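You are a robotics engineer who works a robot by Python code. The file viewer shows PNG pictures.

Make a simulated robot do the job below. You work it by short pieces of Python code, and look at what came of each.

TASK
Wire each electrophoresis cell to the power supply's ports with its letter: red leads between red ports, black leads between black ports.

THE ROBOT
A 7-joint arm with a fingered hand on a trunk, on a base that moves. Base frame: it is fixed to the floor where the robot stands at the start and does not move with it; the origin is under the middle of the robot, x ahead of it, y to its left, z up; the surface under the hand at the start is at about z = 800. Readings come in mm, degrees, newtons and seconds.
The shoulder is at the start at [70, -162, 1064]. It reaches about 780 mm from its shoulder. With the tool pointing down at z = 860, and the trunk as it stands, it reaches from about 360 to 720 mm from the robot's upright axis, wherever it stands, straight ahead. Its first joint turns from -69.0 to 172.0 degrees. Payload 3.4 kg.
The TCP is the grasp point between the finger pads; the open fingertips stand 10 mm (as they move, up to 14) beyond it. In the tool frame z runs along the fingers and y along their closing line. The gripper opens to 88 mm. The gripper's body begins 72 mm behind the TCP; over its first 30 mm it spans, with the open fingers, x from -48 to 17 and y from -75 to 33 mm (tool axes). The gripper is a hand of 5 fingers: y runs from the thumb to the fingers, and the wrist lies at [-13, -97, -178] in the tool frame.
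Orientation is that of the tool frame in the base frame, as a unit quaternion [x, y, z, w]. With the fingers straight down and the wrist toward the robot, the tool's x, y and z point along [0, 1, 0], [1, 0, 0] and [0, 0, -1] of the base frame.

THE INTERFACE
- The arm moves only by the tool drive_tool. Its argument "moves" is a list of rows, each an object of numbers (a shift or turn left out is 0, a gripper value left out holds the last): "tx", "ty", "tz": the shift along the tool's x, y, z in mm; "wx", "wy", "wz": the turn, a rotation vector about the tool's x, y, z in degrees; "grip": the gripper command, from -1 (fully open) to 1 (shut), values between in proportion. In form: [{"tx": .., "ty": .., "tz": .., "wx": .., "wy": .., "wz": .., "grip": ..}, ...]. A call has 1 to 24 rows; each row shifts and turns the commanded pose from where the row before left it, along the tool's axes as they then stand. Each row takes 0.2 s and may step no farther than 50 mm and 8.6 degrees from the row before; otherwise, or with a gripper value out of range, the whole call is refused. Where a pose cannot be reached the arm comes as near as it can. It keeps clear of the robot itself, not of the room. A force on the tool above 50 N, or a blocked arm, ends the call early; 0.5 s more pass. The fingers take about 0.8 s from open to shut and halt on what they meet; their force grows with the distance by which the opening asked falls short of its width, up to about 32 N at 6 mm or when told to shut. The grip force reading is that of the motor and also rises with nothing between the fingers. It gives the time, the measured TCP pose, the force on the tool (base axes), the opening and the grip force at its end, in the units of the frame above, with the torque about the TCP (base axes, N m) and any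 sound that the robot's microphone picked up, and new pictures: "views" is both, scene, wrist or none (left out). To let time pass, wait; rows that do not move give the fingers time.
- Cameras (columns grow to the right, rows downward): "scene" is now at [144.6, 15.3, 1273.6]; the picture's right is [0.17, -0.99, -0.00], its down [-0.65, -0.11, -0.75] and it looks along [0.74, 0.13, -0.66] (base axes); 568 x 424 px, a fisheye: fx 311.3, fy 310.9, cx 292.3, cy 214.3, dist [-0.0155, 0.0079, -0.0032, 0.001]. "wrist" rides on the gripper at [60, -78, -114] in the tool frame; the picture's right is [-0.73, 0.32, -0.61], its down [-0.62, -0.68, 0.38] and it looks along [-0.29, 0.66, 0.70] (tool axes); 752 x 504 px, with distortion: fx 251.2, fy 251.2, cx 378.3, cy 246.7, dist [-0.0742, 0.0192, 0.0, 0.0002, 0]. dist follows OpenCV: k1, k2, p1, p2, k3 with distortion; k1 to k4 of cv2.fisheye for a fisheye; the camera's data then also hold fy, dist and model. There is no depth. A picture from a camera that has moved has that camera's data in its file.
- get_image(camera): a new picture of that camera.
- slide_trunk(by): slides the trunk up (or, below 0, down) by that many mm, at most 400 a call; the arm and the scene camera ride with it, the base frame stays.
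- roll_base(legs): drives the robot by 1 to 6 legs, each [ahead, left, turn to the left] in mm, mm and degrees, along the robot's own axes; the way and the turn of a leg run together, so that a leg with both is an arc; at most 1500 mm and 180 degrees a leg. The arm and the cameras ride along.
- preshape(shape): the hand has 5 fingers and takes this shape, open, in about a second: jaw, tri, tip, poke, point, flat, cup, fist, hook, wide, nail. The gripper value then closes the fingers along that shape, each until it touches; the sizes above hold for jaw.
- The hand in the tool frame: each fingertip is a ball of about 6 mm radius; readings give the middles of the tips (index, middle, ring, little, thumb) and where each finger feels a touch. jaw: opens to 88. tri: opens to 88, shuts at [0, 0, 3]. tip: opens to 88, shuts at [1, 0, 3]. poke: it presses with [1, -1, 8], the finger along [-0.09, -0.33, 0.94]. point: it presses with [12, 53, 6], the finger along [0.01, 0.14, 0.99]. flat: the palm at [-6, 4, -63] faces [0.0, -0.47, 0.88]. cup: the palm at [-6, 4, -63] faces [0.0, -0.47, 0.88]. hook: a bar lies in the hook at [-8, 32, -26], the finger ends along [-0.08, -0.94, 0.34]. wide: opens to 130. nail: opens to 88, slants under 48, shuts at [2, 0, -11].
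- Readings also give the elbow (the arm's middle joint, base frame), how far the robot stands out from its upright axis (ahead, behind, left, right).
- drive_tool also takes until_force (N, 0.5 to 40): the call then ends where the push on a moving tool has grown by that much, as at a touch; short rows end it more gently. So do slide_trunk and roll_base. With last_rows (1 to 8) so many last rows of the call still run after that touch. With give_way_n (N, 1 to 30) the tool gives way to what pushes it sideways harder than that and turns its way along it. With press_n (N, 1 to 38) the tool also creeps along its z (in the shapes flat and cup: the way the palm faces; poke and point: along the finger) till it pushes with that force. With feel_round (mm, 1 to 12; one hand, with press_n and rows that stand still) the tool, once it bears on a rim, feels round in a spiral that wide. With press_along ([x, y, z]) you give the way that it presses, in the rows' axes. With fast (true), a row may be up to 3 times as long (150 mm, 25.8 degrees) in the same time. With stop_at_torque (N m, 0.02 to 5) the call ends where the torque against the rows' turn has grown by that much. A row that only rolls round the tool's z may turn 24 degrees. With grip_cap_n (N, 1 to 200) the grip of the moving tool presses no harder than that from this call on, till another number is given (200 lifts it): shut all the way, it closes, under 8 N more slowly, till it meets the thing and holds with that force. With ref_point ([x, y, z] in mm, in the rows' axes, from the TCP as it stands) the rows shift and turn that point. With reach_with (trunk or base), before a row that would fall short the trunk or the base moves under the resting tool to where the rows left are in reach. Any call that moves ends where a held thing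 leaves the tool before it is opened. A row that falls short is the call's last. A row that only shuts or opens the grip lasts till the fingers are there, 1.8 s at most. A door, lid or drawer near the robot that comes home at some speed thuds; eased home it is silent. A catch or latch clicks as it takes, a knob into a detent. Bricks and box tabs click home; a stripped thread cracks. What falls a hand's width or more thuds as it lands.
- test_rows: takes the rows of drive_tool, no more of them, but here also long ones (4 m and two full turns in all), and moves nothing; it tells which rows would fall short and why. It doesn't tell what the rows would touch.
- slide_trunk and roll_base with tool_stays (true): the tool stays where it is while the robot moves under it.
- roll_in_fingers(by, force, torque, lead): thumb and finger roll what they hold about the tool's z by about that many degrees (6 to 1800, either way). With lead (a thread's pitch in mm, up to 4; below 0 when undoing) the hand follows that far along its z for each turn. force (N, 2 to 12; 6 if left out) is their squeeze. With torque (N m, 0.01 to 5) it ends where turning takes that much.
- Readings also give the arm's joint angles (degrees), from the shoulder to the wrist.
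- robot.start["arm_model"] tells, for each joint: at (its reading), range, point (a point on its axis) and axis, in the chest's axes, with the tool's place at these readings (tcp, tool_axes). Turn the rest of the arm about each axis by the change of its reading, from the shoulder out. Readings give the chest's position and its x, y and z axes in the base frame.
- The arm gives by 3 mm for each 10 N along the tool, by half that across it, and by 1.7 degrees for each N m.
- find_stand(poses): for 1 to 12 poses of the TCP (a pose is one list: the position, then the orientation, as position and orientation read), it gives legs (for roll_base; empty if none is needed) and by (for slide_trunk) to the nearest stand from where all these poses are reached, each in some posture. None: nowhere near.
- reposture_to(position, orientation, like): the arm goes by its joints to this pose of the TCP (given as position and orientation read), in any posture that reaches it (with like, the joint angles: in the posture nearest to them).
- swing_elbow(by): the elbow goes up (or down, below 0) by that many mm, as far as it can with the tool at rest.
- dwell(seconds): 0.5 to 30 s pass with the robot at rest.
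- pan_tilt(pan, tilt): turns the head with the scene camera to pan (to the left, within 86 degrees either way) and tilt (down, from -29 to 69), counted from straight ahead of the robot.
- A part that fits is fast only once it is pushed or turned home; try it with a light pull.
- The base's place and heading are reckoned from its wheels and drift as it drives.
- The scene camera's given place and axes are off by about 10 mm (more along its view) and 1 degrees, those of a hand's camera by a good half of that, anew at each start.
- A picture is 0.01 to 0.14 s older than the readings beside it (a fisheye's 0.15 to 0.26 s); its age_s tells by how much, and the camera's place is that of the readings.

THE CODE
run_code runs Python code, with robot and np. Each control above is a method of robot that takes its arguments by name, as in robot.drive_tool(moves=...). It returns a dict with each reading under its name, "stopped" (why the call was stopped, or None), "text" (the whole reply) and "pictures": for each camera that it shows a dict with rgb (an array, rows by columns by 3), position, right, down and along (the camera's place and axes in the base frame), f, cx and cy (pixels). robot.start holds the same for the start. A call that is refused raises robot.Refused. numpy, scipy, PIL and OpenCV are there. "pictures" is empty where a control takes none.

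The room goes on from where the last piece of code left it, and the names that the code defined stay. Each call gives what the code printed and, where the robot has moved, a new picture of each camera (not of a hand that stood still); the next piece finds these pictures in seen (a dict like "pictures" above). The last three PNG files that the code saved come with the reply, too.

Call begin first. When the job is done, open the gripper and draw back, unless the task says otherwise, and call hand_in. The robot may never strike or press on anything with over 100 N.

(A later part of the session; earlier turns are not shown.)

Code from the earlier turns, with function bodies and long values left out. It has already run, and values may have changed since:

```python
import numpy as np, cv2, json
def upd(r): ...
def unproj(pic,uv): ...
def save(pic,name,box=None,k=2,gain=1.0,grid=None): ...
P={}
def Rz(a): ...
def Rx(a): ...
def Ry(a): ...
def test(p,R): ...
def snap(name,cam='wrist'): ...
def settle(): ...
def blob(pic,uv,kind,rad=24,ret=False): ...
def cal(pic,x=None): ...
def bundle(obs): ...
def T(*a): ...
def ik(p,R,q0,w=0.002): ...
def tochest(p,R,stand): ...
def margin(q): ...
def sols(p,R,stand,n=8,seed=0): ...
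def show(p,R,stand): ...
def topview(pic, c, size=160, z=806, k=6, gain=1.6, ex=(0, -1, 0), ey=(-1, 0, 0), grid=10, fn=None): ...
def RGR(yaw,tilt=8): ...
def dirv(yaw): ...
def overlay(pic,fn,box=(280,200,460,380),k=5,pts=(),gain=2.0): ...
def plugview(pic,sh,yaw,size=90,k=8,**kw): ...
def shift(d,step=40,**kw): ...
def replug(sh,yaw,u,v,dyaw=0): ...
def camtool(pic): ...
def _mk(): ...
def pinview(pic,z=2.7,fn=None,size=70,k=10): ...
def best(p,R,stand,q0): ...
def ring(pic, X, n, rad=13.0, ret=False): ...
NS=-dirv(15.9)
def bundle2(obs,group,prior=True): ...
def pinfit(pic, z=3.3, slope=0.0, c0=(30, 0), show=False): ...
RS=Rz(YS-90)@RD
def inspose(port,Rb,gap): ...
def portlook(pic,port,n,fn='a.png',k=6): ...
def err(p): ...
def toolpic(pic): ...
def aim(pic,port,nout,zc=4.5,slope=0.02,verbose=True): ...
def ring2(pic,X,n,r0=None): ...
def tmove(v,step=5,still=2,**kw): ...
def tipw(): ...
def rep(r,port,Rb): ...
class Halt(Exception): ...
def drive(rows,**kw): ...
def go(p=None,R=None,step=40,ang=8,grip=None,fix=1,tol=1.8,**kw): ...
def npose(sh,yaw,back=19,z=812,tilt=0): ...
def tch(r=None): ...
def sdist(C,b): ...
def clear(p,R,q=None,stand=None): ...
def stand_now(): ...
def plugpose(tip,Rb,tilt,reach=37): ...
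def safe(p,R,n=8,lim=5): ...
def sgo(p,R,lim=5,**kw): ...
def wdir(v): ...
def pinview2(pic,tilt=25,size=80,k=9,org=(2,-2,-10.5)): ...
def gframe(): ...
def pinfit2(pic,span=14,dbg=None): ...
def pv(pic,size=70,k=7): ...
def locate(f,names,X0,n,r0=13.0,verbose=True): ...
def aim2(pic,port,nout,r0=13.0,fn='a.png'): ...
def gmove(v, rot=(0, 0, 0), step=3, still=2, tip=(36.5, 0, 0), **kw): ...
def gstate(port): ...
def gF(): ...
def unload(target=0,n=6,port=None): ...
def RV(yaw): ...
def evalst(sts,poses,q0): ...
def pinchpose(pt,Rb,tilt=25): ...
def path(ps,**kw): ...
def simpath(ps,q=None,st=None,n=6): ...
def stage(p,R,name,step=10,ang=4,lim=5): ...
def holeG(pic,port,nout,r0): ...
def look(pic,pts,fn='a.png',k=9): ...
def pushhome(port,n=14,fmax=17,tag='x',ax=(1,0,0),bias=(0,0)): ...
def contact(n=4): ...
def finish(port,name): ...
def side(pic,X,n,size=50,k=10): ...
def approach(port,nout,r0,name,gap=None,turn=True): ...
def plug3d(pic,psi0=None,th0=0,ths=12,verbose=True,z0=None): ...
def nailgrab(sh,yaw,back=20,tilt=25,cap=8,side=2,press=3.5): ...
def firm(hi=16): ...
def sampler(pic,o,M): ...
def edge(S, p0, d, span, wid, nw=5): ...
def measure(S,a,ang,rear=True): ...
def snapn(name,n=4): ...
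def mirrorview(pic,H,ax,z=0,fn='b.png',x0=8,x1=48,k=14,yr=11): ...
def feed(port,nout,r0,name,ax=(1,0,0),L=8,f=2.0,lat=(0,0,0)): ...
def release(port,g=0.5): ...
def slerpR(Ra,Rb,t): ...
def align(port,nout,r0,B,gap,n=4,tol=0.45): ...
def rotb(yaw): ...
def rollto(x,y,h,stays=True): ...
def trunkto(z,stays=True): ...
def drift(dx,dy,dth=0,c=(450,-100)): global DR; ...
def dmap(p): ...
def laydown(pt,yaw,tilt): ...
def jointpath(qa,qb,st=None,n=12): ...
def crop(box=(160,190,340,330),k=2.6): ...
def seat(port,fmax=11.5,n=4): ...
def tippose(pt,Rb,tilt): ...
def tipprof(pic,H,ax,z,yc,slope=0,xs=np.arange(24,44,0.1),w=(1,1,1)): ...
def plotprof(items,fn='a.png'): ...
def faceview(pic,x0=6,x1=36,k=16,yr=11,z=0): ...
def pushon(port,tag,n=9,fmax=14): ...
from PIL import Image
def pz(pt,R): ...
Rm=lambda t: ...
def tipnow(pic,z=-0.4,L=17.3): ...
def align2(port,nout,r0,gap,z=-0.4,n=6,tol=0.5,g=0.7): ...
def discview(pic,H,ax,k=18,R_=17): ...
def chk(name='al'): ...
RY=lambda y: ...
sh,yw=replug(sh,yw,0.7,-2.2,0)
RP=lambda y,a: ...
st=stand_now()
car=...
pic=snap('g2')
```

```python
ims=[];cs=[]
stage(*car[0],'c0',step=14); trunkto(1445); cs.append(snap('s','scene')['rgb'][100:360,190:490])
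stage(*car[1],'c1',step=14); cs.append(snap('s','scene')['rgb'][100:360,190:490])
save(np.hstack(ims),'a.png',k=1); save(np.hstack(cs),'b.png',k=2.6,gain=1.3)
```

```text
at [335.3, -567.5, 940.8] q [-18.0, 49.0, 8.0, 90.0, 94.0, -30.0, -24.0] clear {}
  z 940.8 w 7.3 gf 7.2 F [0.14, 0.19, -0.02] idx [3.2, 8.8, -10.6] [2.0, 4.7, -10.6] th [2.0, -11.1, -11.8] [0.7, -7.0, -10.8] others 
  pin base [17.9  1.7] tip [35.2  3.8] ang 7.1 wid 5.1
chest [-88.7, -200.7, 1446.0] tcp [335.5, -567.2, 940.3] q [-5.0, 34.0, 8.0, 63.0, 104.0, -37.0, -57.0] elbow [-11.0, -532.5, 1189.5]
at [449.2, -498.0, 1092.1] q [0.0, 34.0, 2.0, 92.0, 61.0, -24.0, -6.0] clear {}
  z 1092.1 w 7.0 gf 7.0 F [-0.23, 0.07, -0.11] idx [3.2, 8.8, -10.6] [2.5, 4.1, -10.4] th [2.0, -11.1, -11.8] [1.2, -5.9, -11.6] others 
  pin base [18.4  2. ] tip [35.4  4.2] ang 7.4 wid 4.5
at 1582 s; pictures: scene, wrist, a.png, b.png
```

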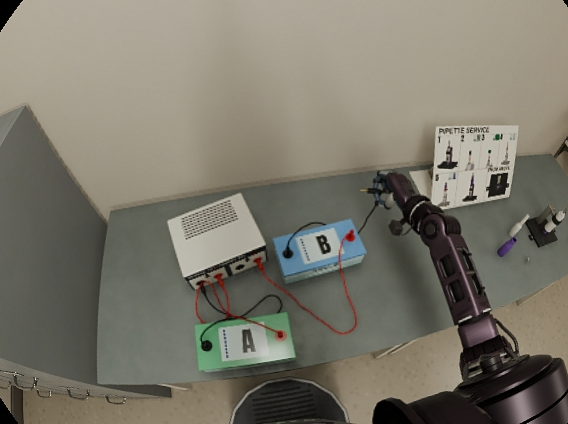

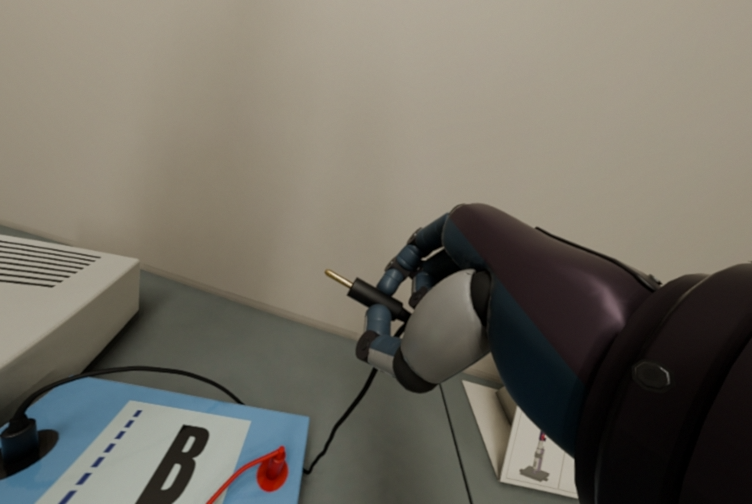

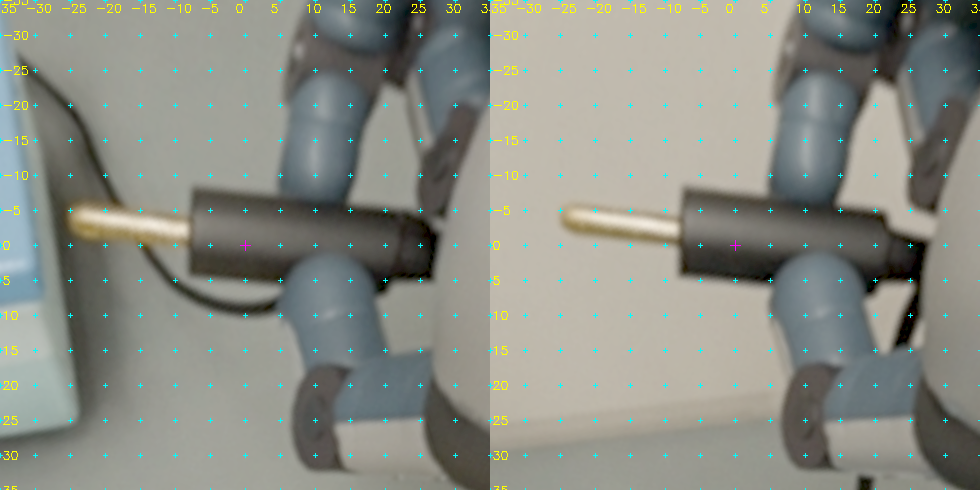

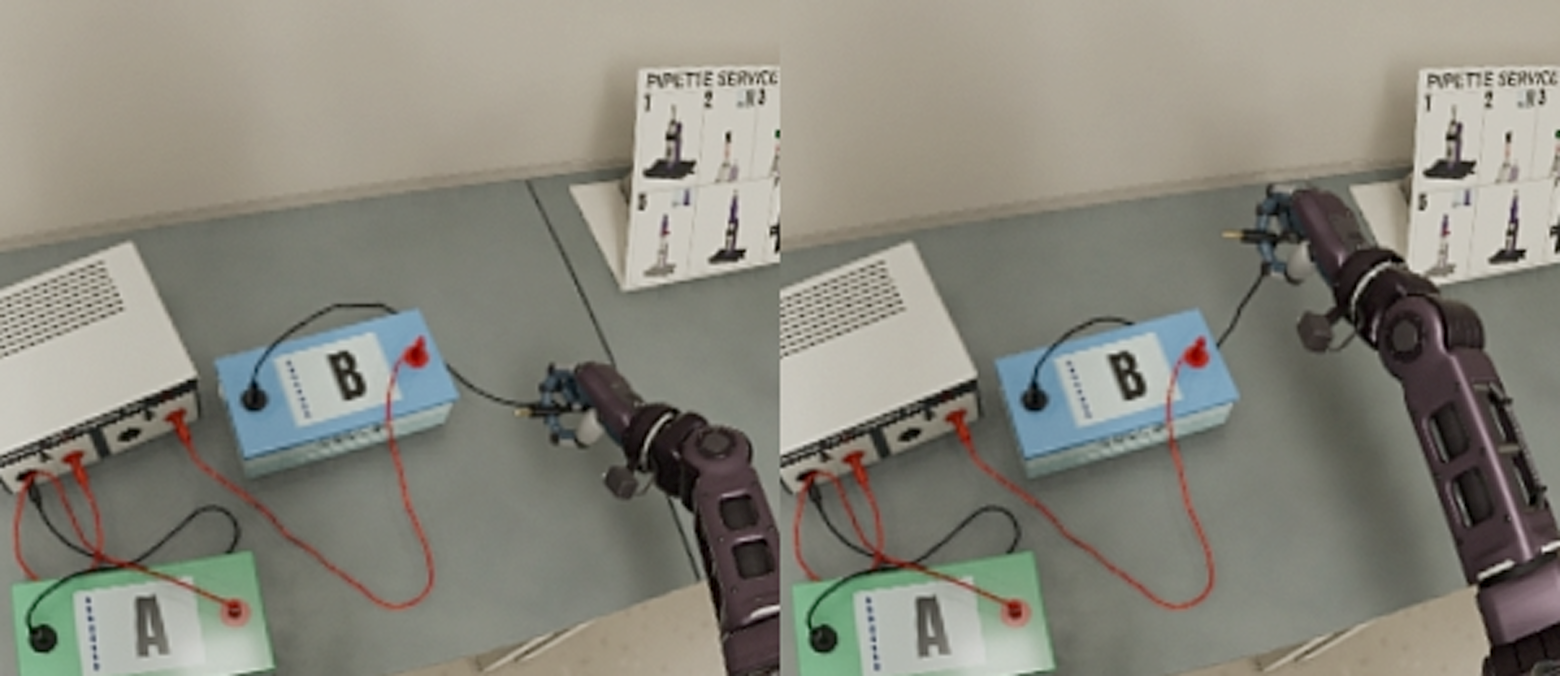

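```python
ims=[];cs=[]
car2=[pz((590,-470,1110),RP(80,-35)),pz((580,-380,1220),RP(80,-35))]
simpath(car2,n=3)
for i,c in enumerate(car2):
    stage(*c,'c%d'%i,step=12); cs.append(snap('s','scene')['rgb'][80:340,190:490])
save(np.hstack(ims),'a.png',k=1); save(np.hstack(cs),'b.png',k=2.6,gain=1.3)
```

```text
[ 597.9 -468.7 1102.7] [33, 22, -5, 52, 82, -22, -43] margin 45 {}
   [ 587.9 -378.7 1212.7] [30, 7, 6, 85, 28, -44, -2] margin 30 {}
at [596.8, -471.3, 1101.9] q [33.0, 25.0, -12.0, 54.0, 84.0, -18.0, -38.0] clear {}
  z 1101.9 w 6.9 gf 7.8 F [-0.22, 0.06, -0.16] idx [3.2, 8.8, -10.6] [3.3, 5.0, -10.3] th [2.0, -11.1, -11.8] [1.7, -6.1, -10.2] others 
  pin base [18.3  1.6] tip [35.2  3.7] ang 7.2 wid 4.4
at [586.6, -376.3, 1214.1] q [30.0, 15.0, -4.0, 86.0, 27.0, -40.0, 11.0] clear {}
  z 1214.1 w 6.8 gf 7.1 F [-0.94, 0.09, -0.18] idx [2.5, 9.8, -9.8] [3.0, 5.0, -9.0] th [1.8, -10.0, -11.9] [0.5, -6.7, -9.5] others 
  pin base [19.4 -0.3] tip [35.3  2.4] ang 10.0 wid 3.4
at 1589 s; pictures: scene, wrist, a.png, b.png
```

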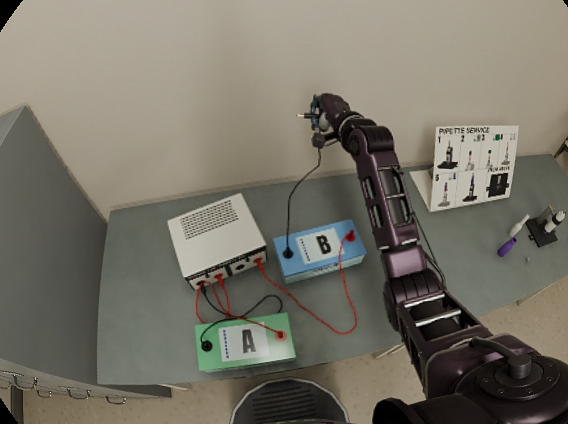

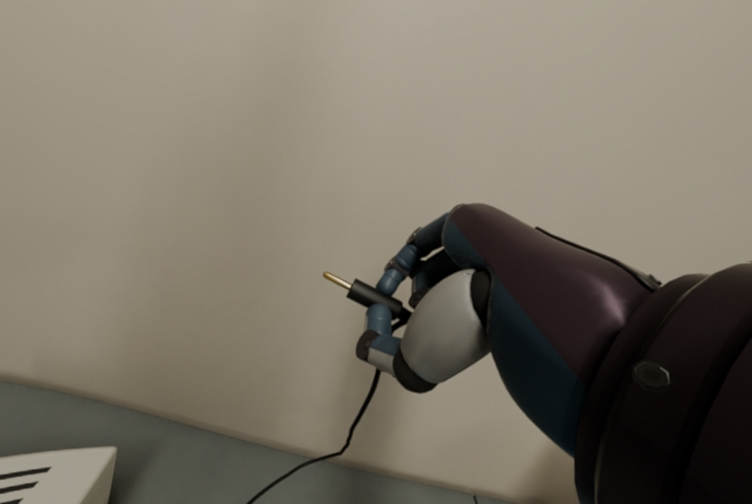

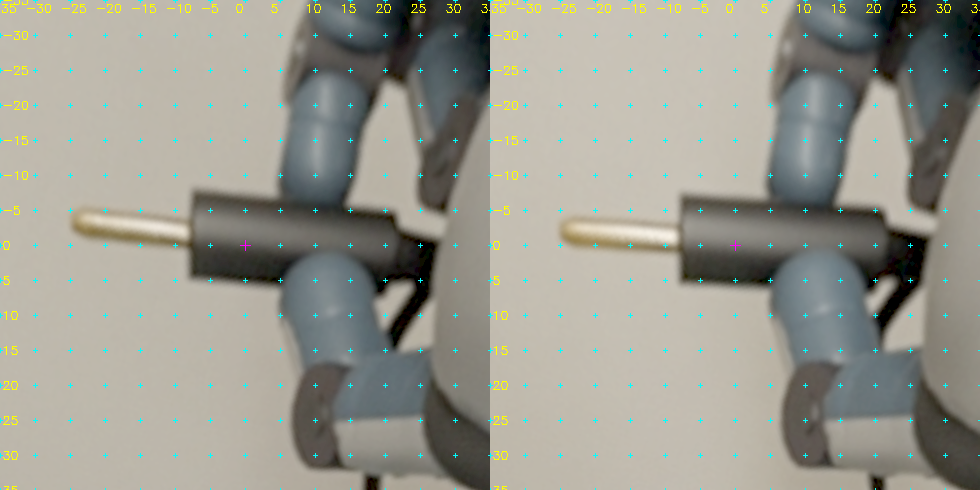

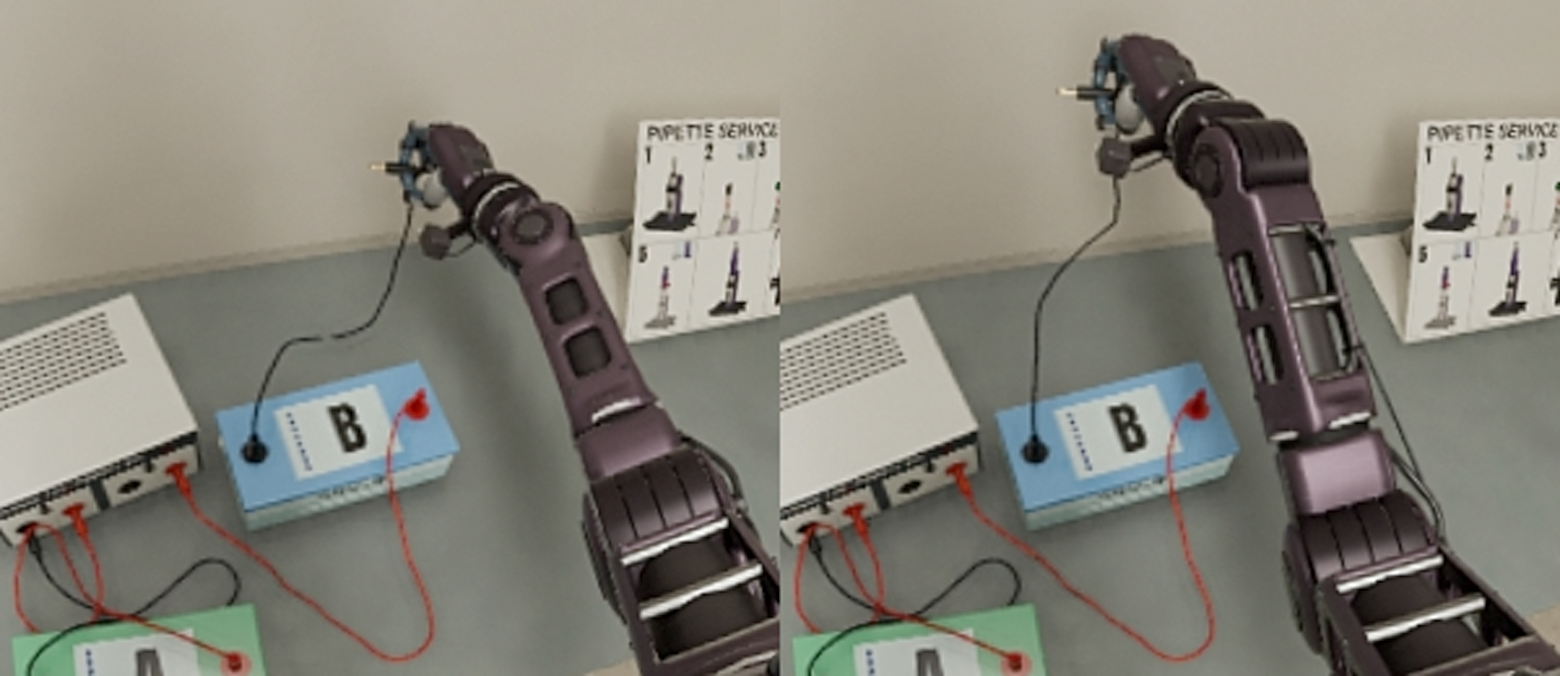

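```python
ims=[];cs=[]
car3=[pz((470,-350,1270),RP(75,-35)),pz((340,-340,1270),RP(70,-35)),pz((270,-330,1130),RP(65,-25)),pz((300,-260,1020),RP(45,-10)),pz((370,-195,960),RP(22,0))]
st=stand_now(); simpath(car3[:1],n=3)
evalst([(-105,80,3,1450)],car3,np.array([-8,31,22,101,51,-34,4.]))
stage(*car3[0],'c0',step=14); cs.append(snap('s','scene')['rgb'][60:340,150:450])
rollto(-105,80,3); tch(); ims.append(pv(snap('c1'))); r=upd(robot.pan_tilt(pan=-35,tilt=50)); cs.append(snap('s','scene')['rgb'][60:340,150:450])
save(np.hstack(ims),'a.png',k=1); save(np.hstack(cs),'b.png',k=2.6,gain=1.3)
```

```text
[ 478.  -349.4 1262.7] [16, 8, 0, 122, 11, -62, 22] margin 19 {}
(-105, 80, 3, 1450)
     (44, [11, 51, 15, 84, 75, -37, -6], {})
     (30, [-24, 43, 43, 114, 66, -38, 8], {})
     (33, [-27, 22, 43, 111, 66, -41, -9], {})
     (37, [-22, 23, 14, 107, 5, -39, 59], {})
     (27, [-1, 9, 5, 88, -22, -54, 85], {})
at [478.8, -351.0, 1260.1] q [16.0, 12.0, -2.0, 122.0, 11.0, -61.0, 26.0] clear {}
  z 1260.1 w 6.7 gf 7.5 F [-0.23, -0.34, -0.1] idx [2.5, 9.8, -9.8] [2.1, 5.4, -8.8] th [1.8, -10.0, -11.9] [1.4, -5.6, -10.0] others 
  pin base [19.5 -0.6] tip [35.3  2.2] ang 10.0 wid 3.4
base [-106.3, 83.8, 3.1] tcp [479.1, -342.6, 1259.5] q [12.0, 49.0, 17.0, 86.0, 72.0, -39.0, -7.0] elbow [51.7, -306.4, 1258.4]
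  z 1259.5 w 6.8 gf 7.2 F [-0.2, 0.12, -0.45] idx [2.8, 8.1, -11.0] [1.2, 5.6, -7.3] th [1.6, -11.4, -11.6] [0.9, -5.9, -10.7] others
at 1601 s; pictures: scene, wrist, a.png, b.png
```

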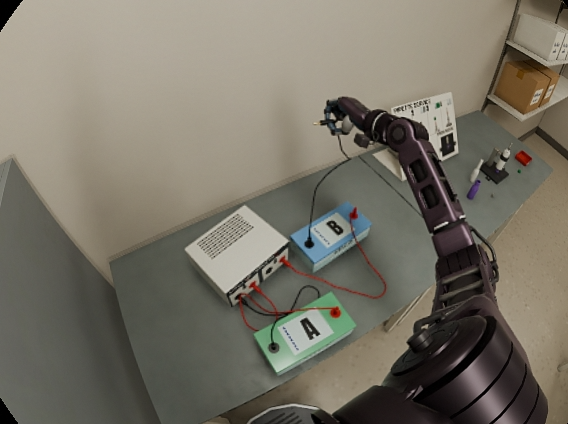

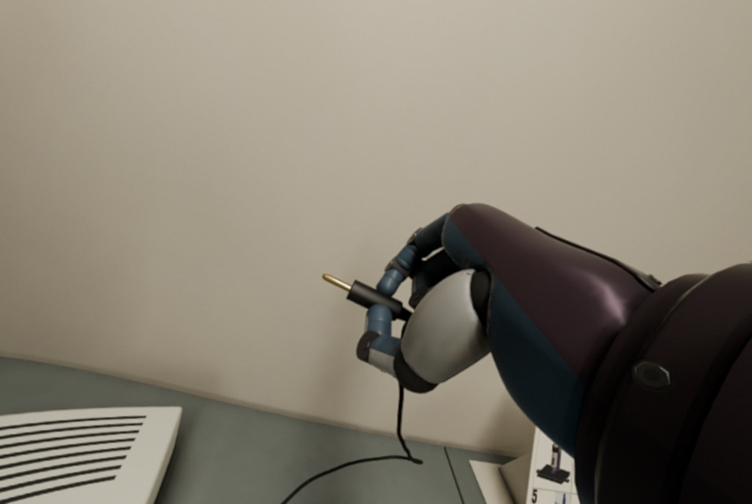

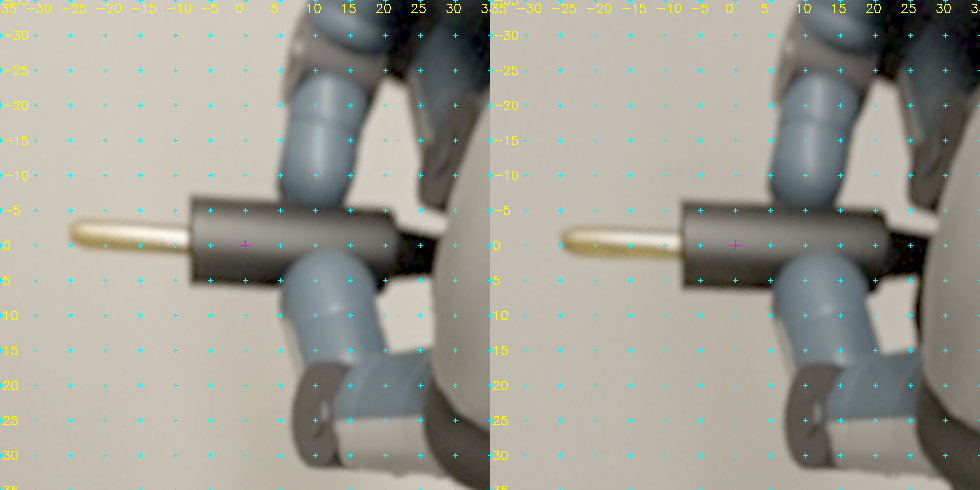

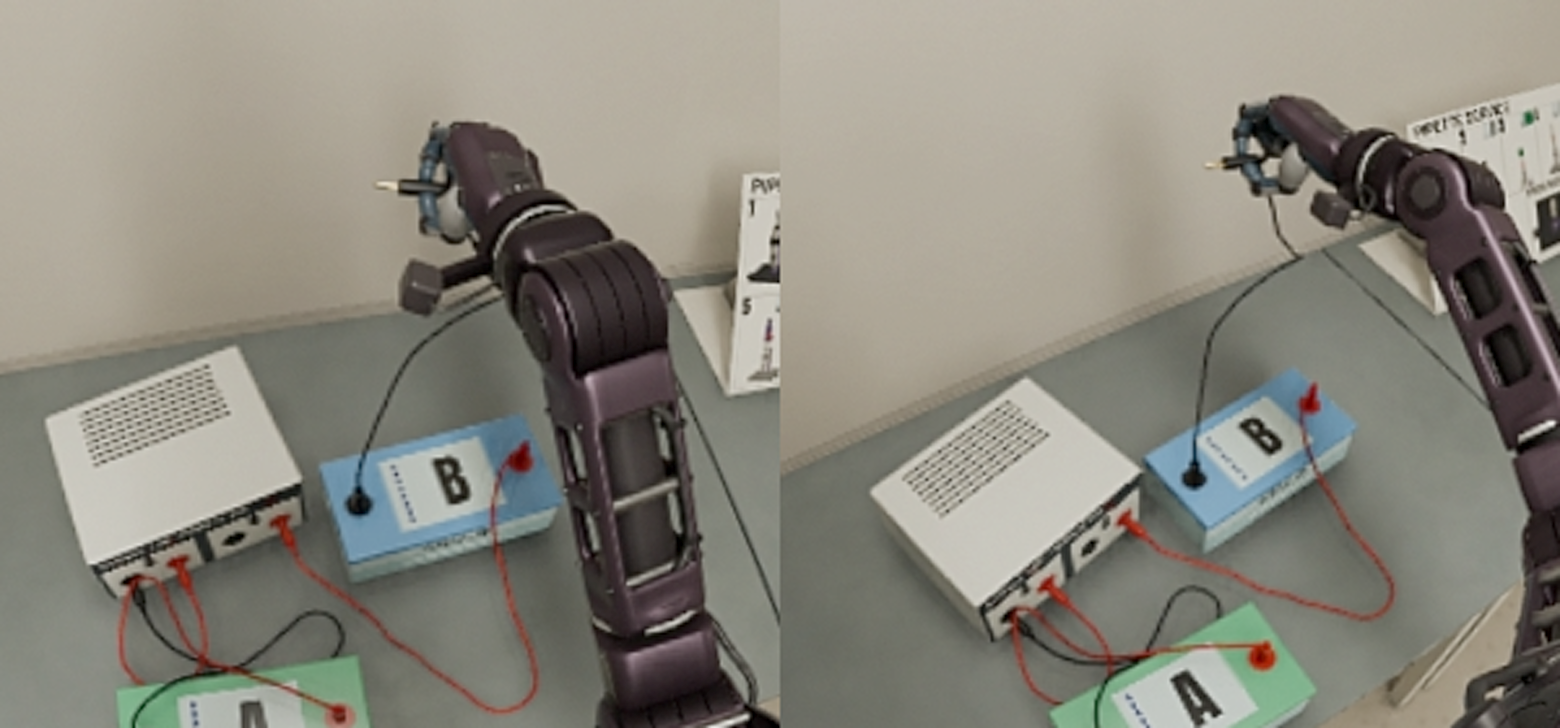

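```python
ims=[];cs=[]
car4=[pz((340,-340,1230),RP(70,-35)),pz((265,-335,1100),RP(62,-22)),pz((300,-260,1010),RP(45,-10)),pz((365,-195,955),RP(22,0))]
for i,c in enumerate(car4):
    stage(*c,'c%d'%i,step=16,ang=4); cs.append(snap('s','scene')['rgb'][120:380,180:440])
save(np.hstack(ims),'a.png',k=1); save(np.hstack(cs),'b.png',k=1.8,gain=1.3)
```

```text
at [348.5, -339.9, 1223.6] q [-20.0, 38.0, 41.0, 110.0, 68.0, -38.0, -1.0] clear {}
  z 1223.6 w 6.8 gf 8.1 F [-0.18, 0.01, -0.34] idx [2.8, 8.1, -11.0] [0.9, 4.9, -7.6] th [1.6, -11.4, -11.6] [1.4, -6.0, -10.9] others 
  pin base [18.5 -1.7] tip [34.8  0.8] ang 8.6 wid 3.5
at [271.2, -334.1, 1089.5] q [-30.0, 25.0, 39.0, 108.0, 62.0, -35.0, -2.0] clear {}
  z 1089.5 w 6.5 gf 7.3 F [0.11, -0.45, -0.47] idx [2.7, 9.2, -9.9] [1.2, 5.8, -7.5] th [1.6, -11.4, -11.6] [3.0, -6.0, -8.8] others 
  pin base [18.6  0.4] tip [35.4  2.5] ang 6.8 wid 4.5
at [304.8, -262.3, 1000.3] q [-16.0, 9.0, 28.0, 105.0, 16.0, -42.0, 30.0] clear {}
  z 1000.3 w 6.6 gf 7.1 F [-0.24, 0.01, -0.09] idx [2.7, 9.2, -9.9] [1.3, 5.4, -8.4] th [2.4, -10.4, -11.4] [0.5, -6.3, -9.3] others 
  pin base [8.  1.2] tip [36.   1.1] ang -0.2 wid 4.2
at [369.4, -195.3, 945.0] q [-1.0, 2.0, 14.0, 89.0, -23.0, -51.0, 75.0] clear {}
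  z 945.0 w 6.6 gf 7.0 F [0.18, 0.23, -0.22] idx [2.7, 9.2, -9.9] [0.7, 4.8, -7.7] th [2.4, -10.4, -11.4] [1.5, -6.1, -8.3] others 
  pin base [18.   0.2] tip [35.3  1.2] ang 3.3 wid 4.5
at 1612 s; pictures: scene, wrist, a.png, b.png
```

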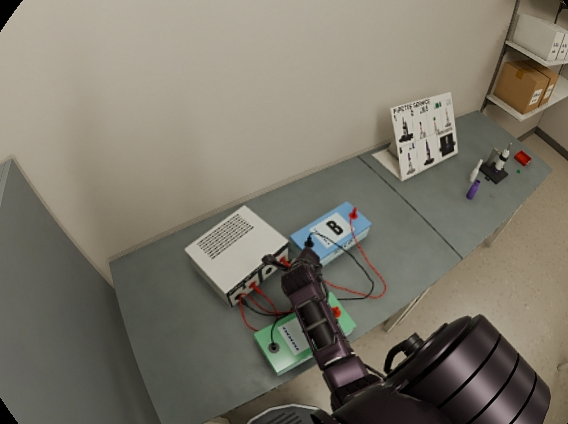

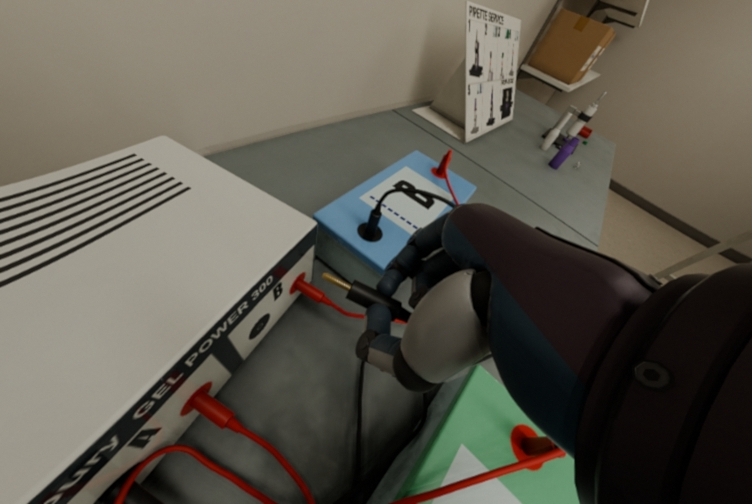

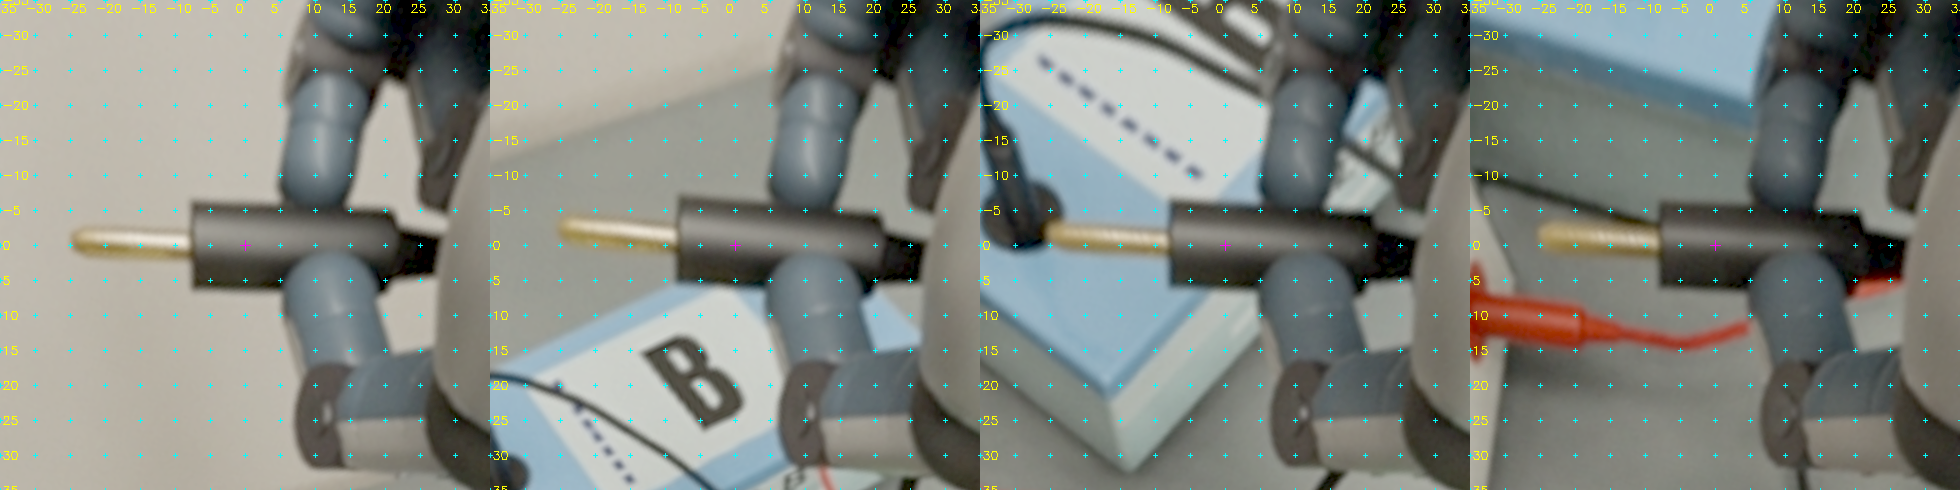

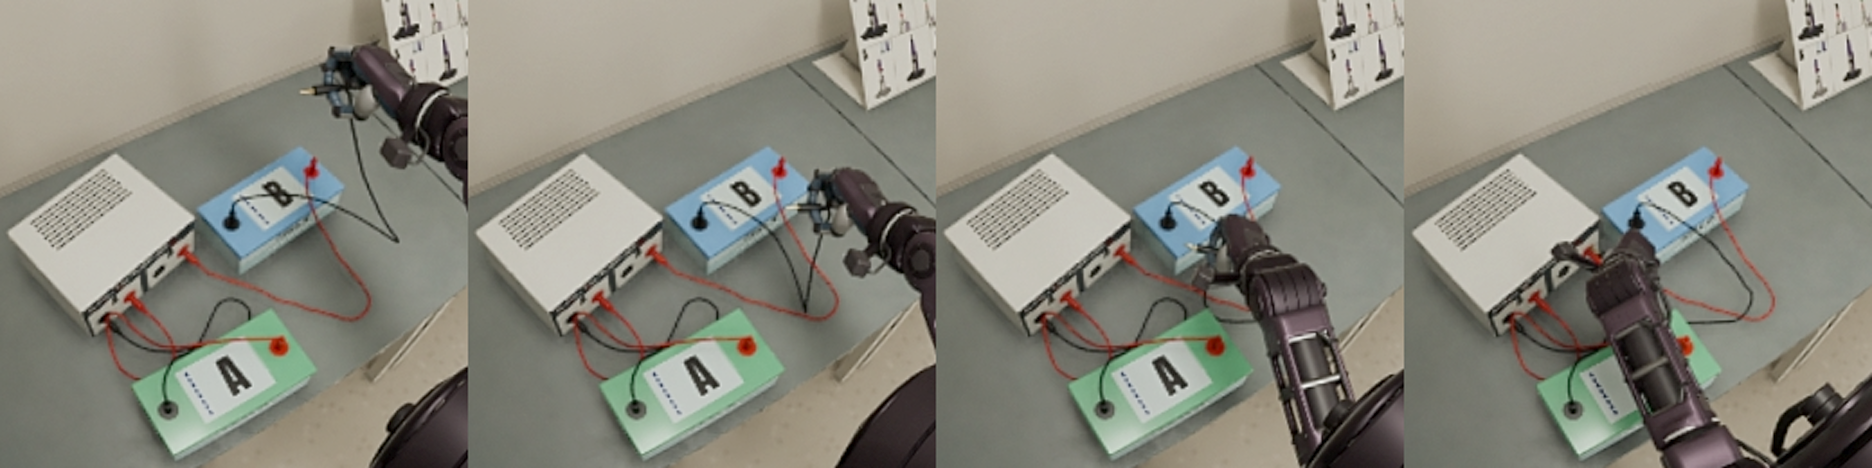

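```python
ims=[]
uvp=np.array([259,326.]); c=cal(P['c3']); d=unproj(c,uvp)[0]; X=c['position']+d*(841.5-c['position'][2])/d[2]; print('by ray',X)
trunkto(1400)
X0=X.copy()
stage(*pz(X0-dirv(15.75)*58+[0,0,40],RP(15.75,0)),'c4',step=12)
SBk2=locate('SBk',['c3','c4'],X0,NS,13.0); contact(2)
topview(P['c4'],(370,-180),240,z=804,k=3.6,grid=20,fn='a.png')
```

```text
by ray [ 440.7 -156.5  841.5]
chest [-106.3, 82.6, 1403.0] tcp [369.7, -195.7, 945.1] q [-2.0, 2.0, 13.0, 99.0, -20.0, -60.0, 71.0] elbow [-5.4, -91.8, 1093.0]
at [387.3, -173.6, 873.0] q [4.0, 5.0, 3.0, 78.0, -32.0, -54.0, 97.0] clear {}
  z 873.0 w 6.5 gf 7.0 F [0.25, 0.12, -0.64] idx [2.7, 9.2, -9.9] [1.0, 5.2, -7.8] th [1.2, -9.7, -12.2] [1.5, -5.9, -10.0] others 
  pin base [17.6 -0.6] tip [34.9 -0.3] ang 1.0 wid 4.3
SBk [ 441.7 -156.7  839.6] d [ 1.  -0.2 -1.9] [0.4, 0.5]
  contacts G [0.1 7.  4.4] [-0.6 -3.5  2.1] tips [ 0.9 11.2  0.2] [-1.4 -7.7 -1.2] F [ 0.4 -0.   0.2] gf 7.4 mid None
at 1617 s; pictures: scene, wrist, a.png
```

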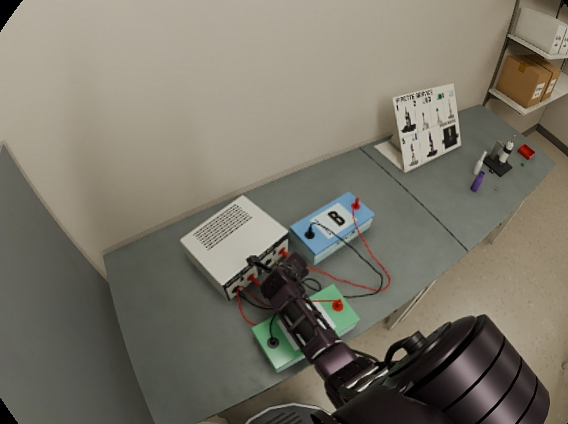

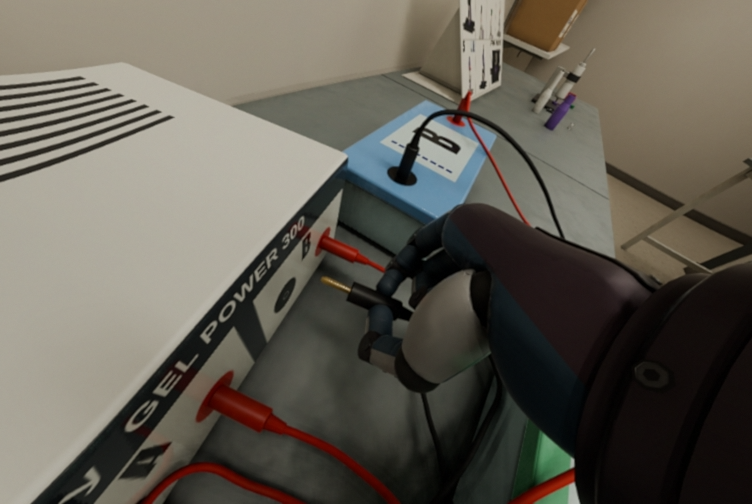

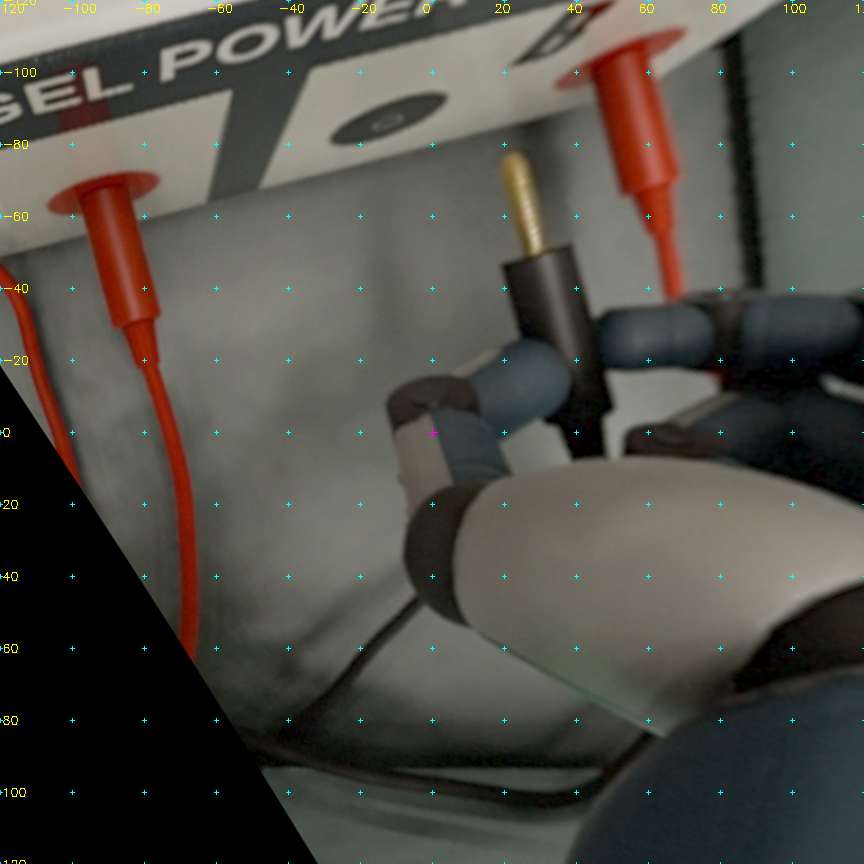

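```python
drift(0.7,-13)
p,R=pinchpose((389,-166,818),rotb(15.75),25); print(clear(p-[0,0,12],R))
sgo(p,R,step=8,lim=3)
r=shift([0,0,-15],step=1.2,until_force=1.5); tch()
r=drive([{'grip':1},{}],grip_cap_n=5); r=drive([{'grip':0.55},{},{}]); tch(); snap('d0')
r=shift([0,0,22],step=5); r=settle(); tch(); pic=snap('d1')
sh=np.array([389,-166,806.])+18*dirv(15.75); yw=15.75
Image.fromarray(plugview(pic,sh,yw)).save('a.png')
```

```text
{'PS': (30, 22), 'A': (6, 19), 'table': (1, 13), 'SBrplug': (15, 1)}
at [392.9, -167.9, 805.8] q [11.0, 9.0, -9.0, 52.0, -39.0, -44.0, 120.0] clear {'SBrplug': (15, 1), 'A': (12, 19)}
  [stop] stopped in row 11: the force on the tool changed by as much as was asked; the commanded pose now lies on the row's line, as far along as the tool got
  z 798.2 w 6.9 gf 6.9 F [-0.3, -0.2, -1.0] idx [3.1, 8.7, -11.0] [2.5, 4.9, -8.1] th [3.0, -10.2, -14.2] [2.0, -6.4, -10.1] others 
  z 798.2 w 21.3 gf 0.0 F [-0.21, 0.02, 0.48] idx [1.8, 15.1, -11.3] None th [2.7, -17.2, -11.9] None others 
  z 820.3 w 21.3 gf 0.1 F [-0.26, -0.09, -0.46] idx [1.8, 15.1, -11.3] None th [2.7, -17.2, -11.9] None others
at 1627 s; pictures: scene, wrist, a.png
```

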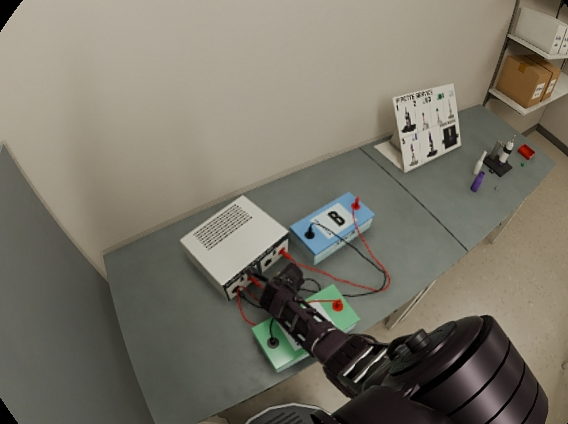

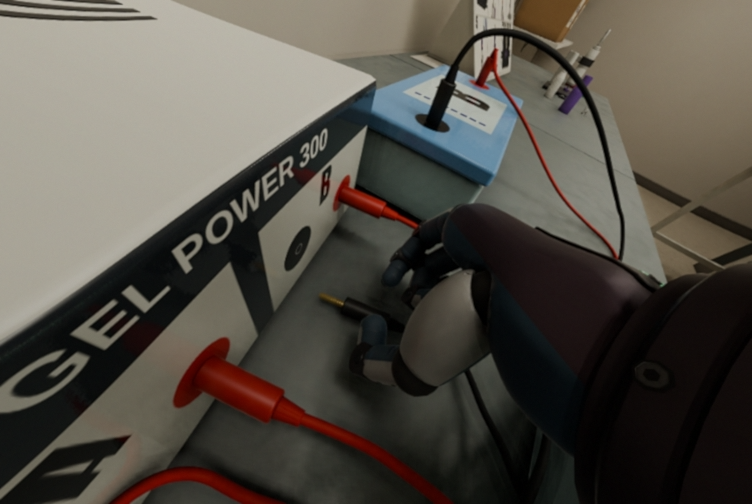

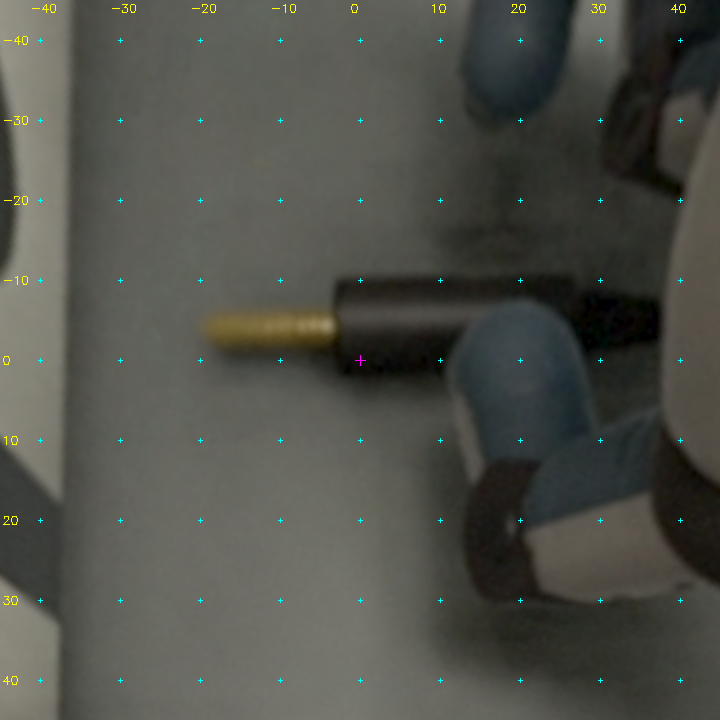

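```python
sh,yw=replug(sh,yw,-3,-4.2,1.3)
print(clear(*npose(sh,yw,20.5,806,25)))
nailgrab(sh,yw,back=20.5,tilt=25); firm(); contact(3)
pic=snapn('g2',3); plug3d(pic); save(np.hstack([pv(P['g0']),pv(pic)]),'a.png',k=1)
```

```text
{'A': (7, 19), 'table': (1, 13), 'SBrplug': (13, 1)}
  z 804.0 w 21.3 gf 0.1 F [-0.16, 0.47, -0.34] idx [1.8, 15.1, -11.3] None th [2.7, -17.2, -11.9] None others 
  [stop] stopped in row 9: the force on the tool changed by as much as was asked; the commanded pose now lies on the row's line, as far along as the tool got
  z 795.3 w 20.2 gf 0.1 F [-1.3, 0.6, 2.5] idx [1.8, 15.7, -10.2] [-1.7, 12.1, -5.5] th [2.1, -16.2, -11.8] [-1.6, -15.1, -5.1] others 
  z 795.3 w 19.6 gf 0.1 F [-0.24, 0.48, 3.42] idx [1.8, 15.7, -10.2] [-1.7, 12.5, -5.7] th [2.1, -16.2, -11.8] [-2.4, -14.5, -4.6] others 
  z 794.6 w 7.5 gf 4.1 F [-0.06, 0.1, 3.1] idx [3.9, 8.3, -9.8] [0.7, 7.0, -7.3] th [2.4, -12.7, -11.5] [1.3, -9.4, -10.5] others 
  z 803.3 w 6.1 gf 3.5 F [0.07, 0.08, -0.15] idx [3.9, 8.3, -9.8] [3.6, 4.1, -10.5] th [2.1, -12.5, -11.6] [2.5, -8.3, -12.1] others 
  z 803.3 w 6.1 gf 3.1 F [-0.07, 0.02, 0.12] idx [3.9, 8.3, -9.8] [2.9, 3.9, -10.2] th [2.1, -12.5, -11.6] [2.2, -8.4, -12.3] others 
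  z 803.3 w 6.1 gf 7.1 F [-0.1, -0.13, -0.68] idx [3.9, 8.3, -9.8] [2.9, 4.4, -9.8] th [2.1, -12.5, -11.6] [2.4, -8.2, -12.0] others 
  contacts G [1.  6.3 0.3] [-0.7 -5.9 -0.7] tips [ 2.  10.3 -0.2] [ -0.4 -10.5  -1. ] F [0.2 0.1 0.2] gf 7.1 mid None
  pin base [18.7 -0.7] tip [34.6 -1.4] ang -2.6 wid 4.2
  plug pitch -2.7 yaw -1.0 (fingers -3.3) shoulder 18.6 tip [35.3 -0.9  1.1] pinch [ 0.  -0.3 -0.6]
at 1639 s; pictures: scene, wrist, a.png
```

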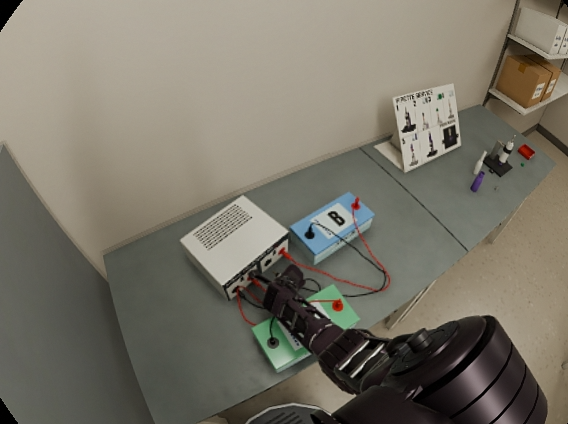

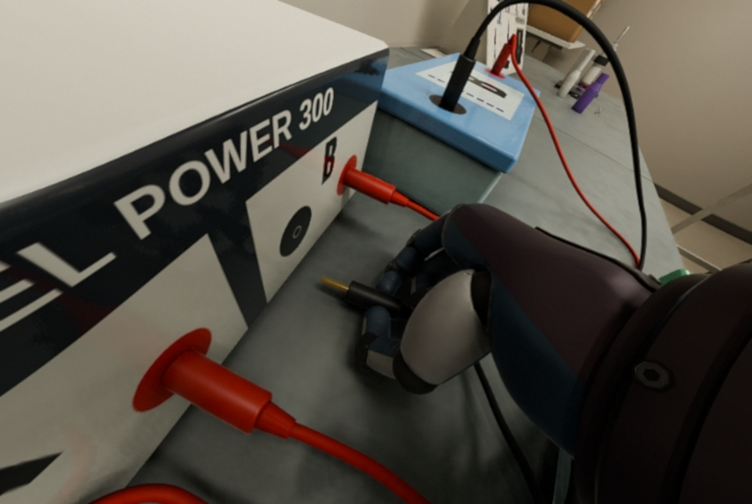

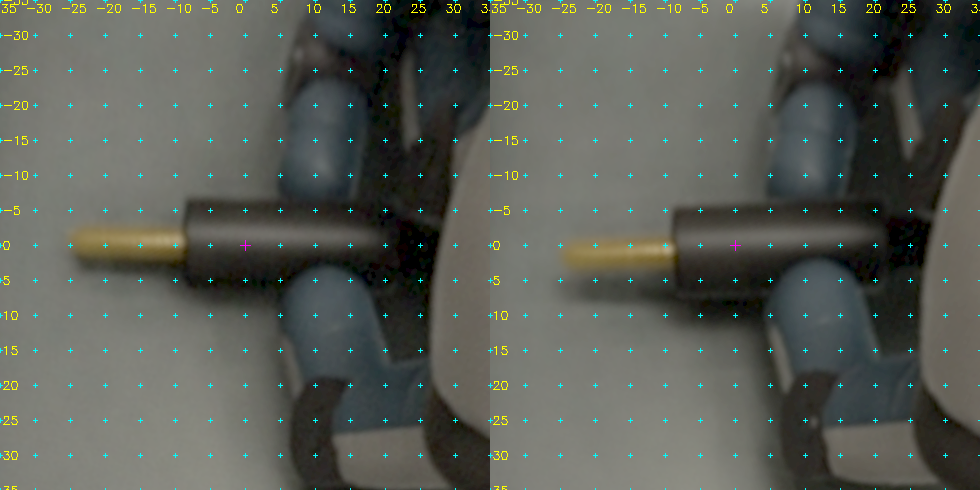

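```python
port=SBk2.copy(); B=np.array([35.3,-0.9,1.0]); Rg=RS@Rx(2)
p,R=pinchpose(port+NS*14-Rg@B,Rg,25); sgo(p,R,step=6,ang=2)
pic=snapn('s1',3); port=locate('SBk',['c4','d1','g2','s1'],port,NS,13.0); B,d,q=plug3d(pic)
p,R=pinchpose(port+NS*7-Rg@B,Rg,25); sgo(p,R,step=3,ang=2); tch()
pic=snapn('al',8); H,ax=holeG(pic,port,NS,13.0); B,d,q=plug3d(pic)
save(look(pic,[H,B],None,k=8),'a.png',k=1)
mirrorview(pic,H,ax,z=H[2],x0=16,x1=52,k=20,yr=9)
```

```text
at [398.1, -171.3, 829.5] q [9.0, 10.0, -7.0, 62.0, -31.0, -48.0, 111.0] clear {'A': (15, 19), 'SBrplug': (9, 1)}
SBk [ 441.9 -156.9  841.5] d [ 0.1 -0.2  1.8] [1.0, 0.5, 0.3, 1.3]
  pin base [18.7 -0.6] tip [34.8 -1.4] ang -2.7 wid 4.2
  plug pitch -1.9 yaw -1.7 (fingers -3.3) shoulder 18.6 tip [35.3 -0.9  0.9] pinch [ 0.   0.1 -0.3]
at [405.1, -171.7, 832.5] q [11.0, 10.0, -7.0, 61.0, -31.0, -48.0, 110.0] clear {'SBrplug': (12, 1)}
  z 832.5 w 5.4 gf 6.9 F [0.1, -0.19, -0.55] idx [3.9, 8.3, -9.8] [2.9, 3.7, -10.2] th [2.1, -12.5, -11.6] [2.4, -8.8, -11.9] others 
  hole [41.  -2.7  2. ] by pose [42.  -2.5  1.6] rad 12.95 e 0.28 axis [1.0, -0.001, 0.002]
  pin base [18.7 -0.7] tip [34.1 -1.4] ang -2.6 wid 4.2
  plug pitch -5.0 yaw 0.3 (fingers -3.3) shoulder 18.5 tip [35.1 -0.3  2.1] pinch [ 0.  -0.5 -1. ]
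at 1642 s; pictures: scene, wrist, a.png, b.png
```

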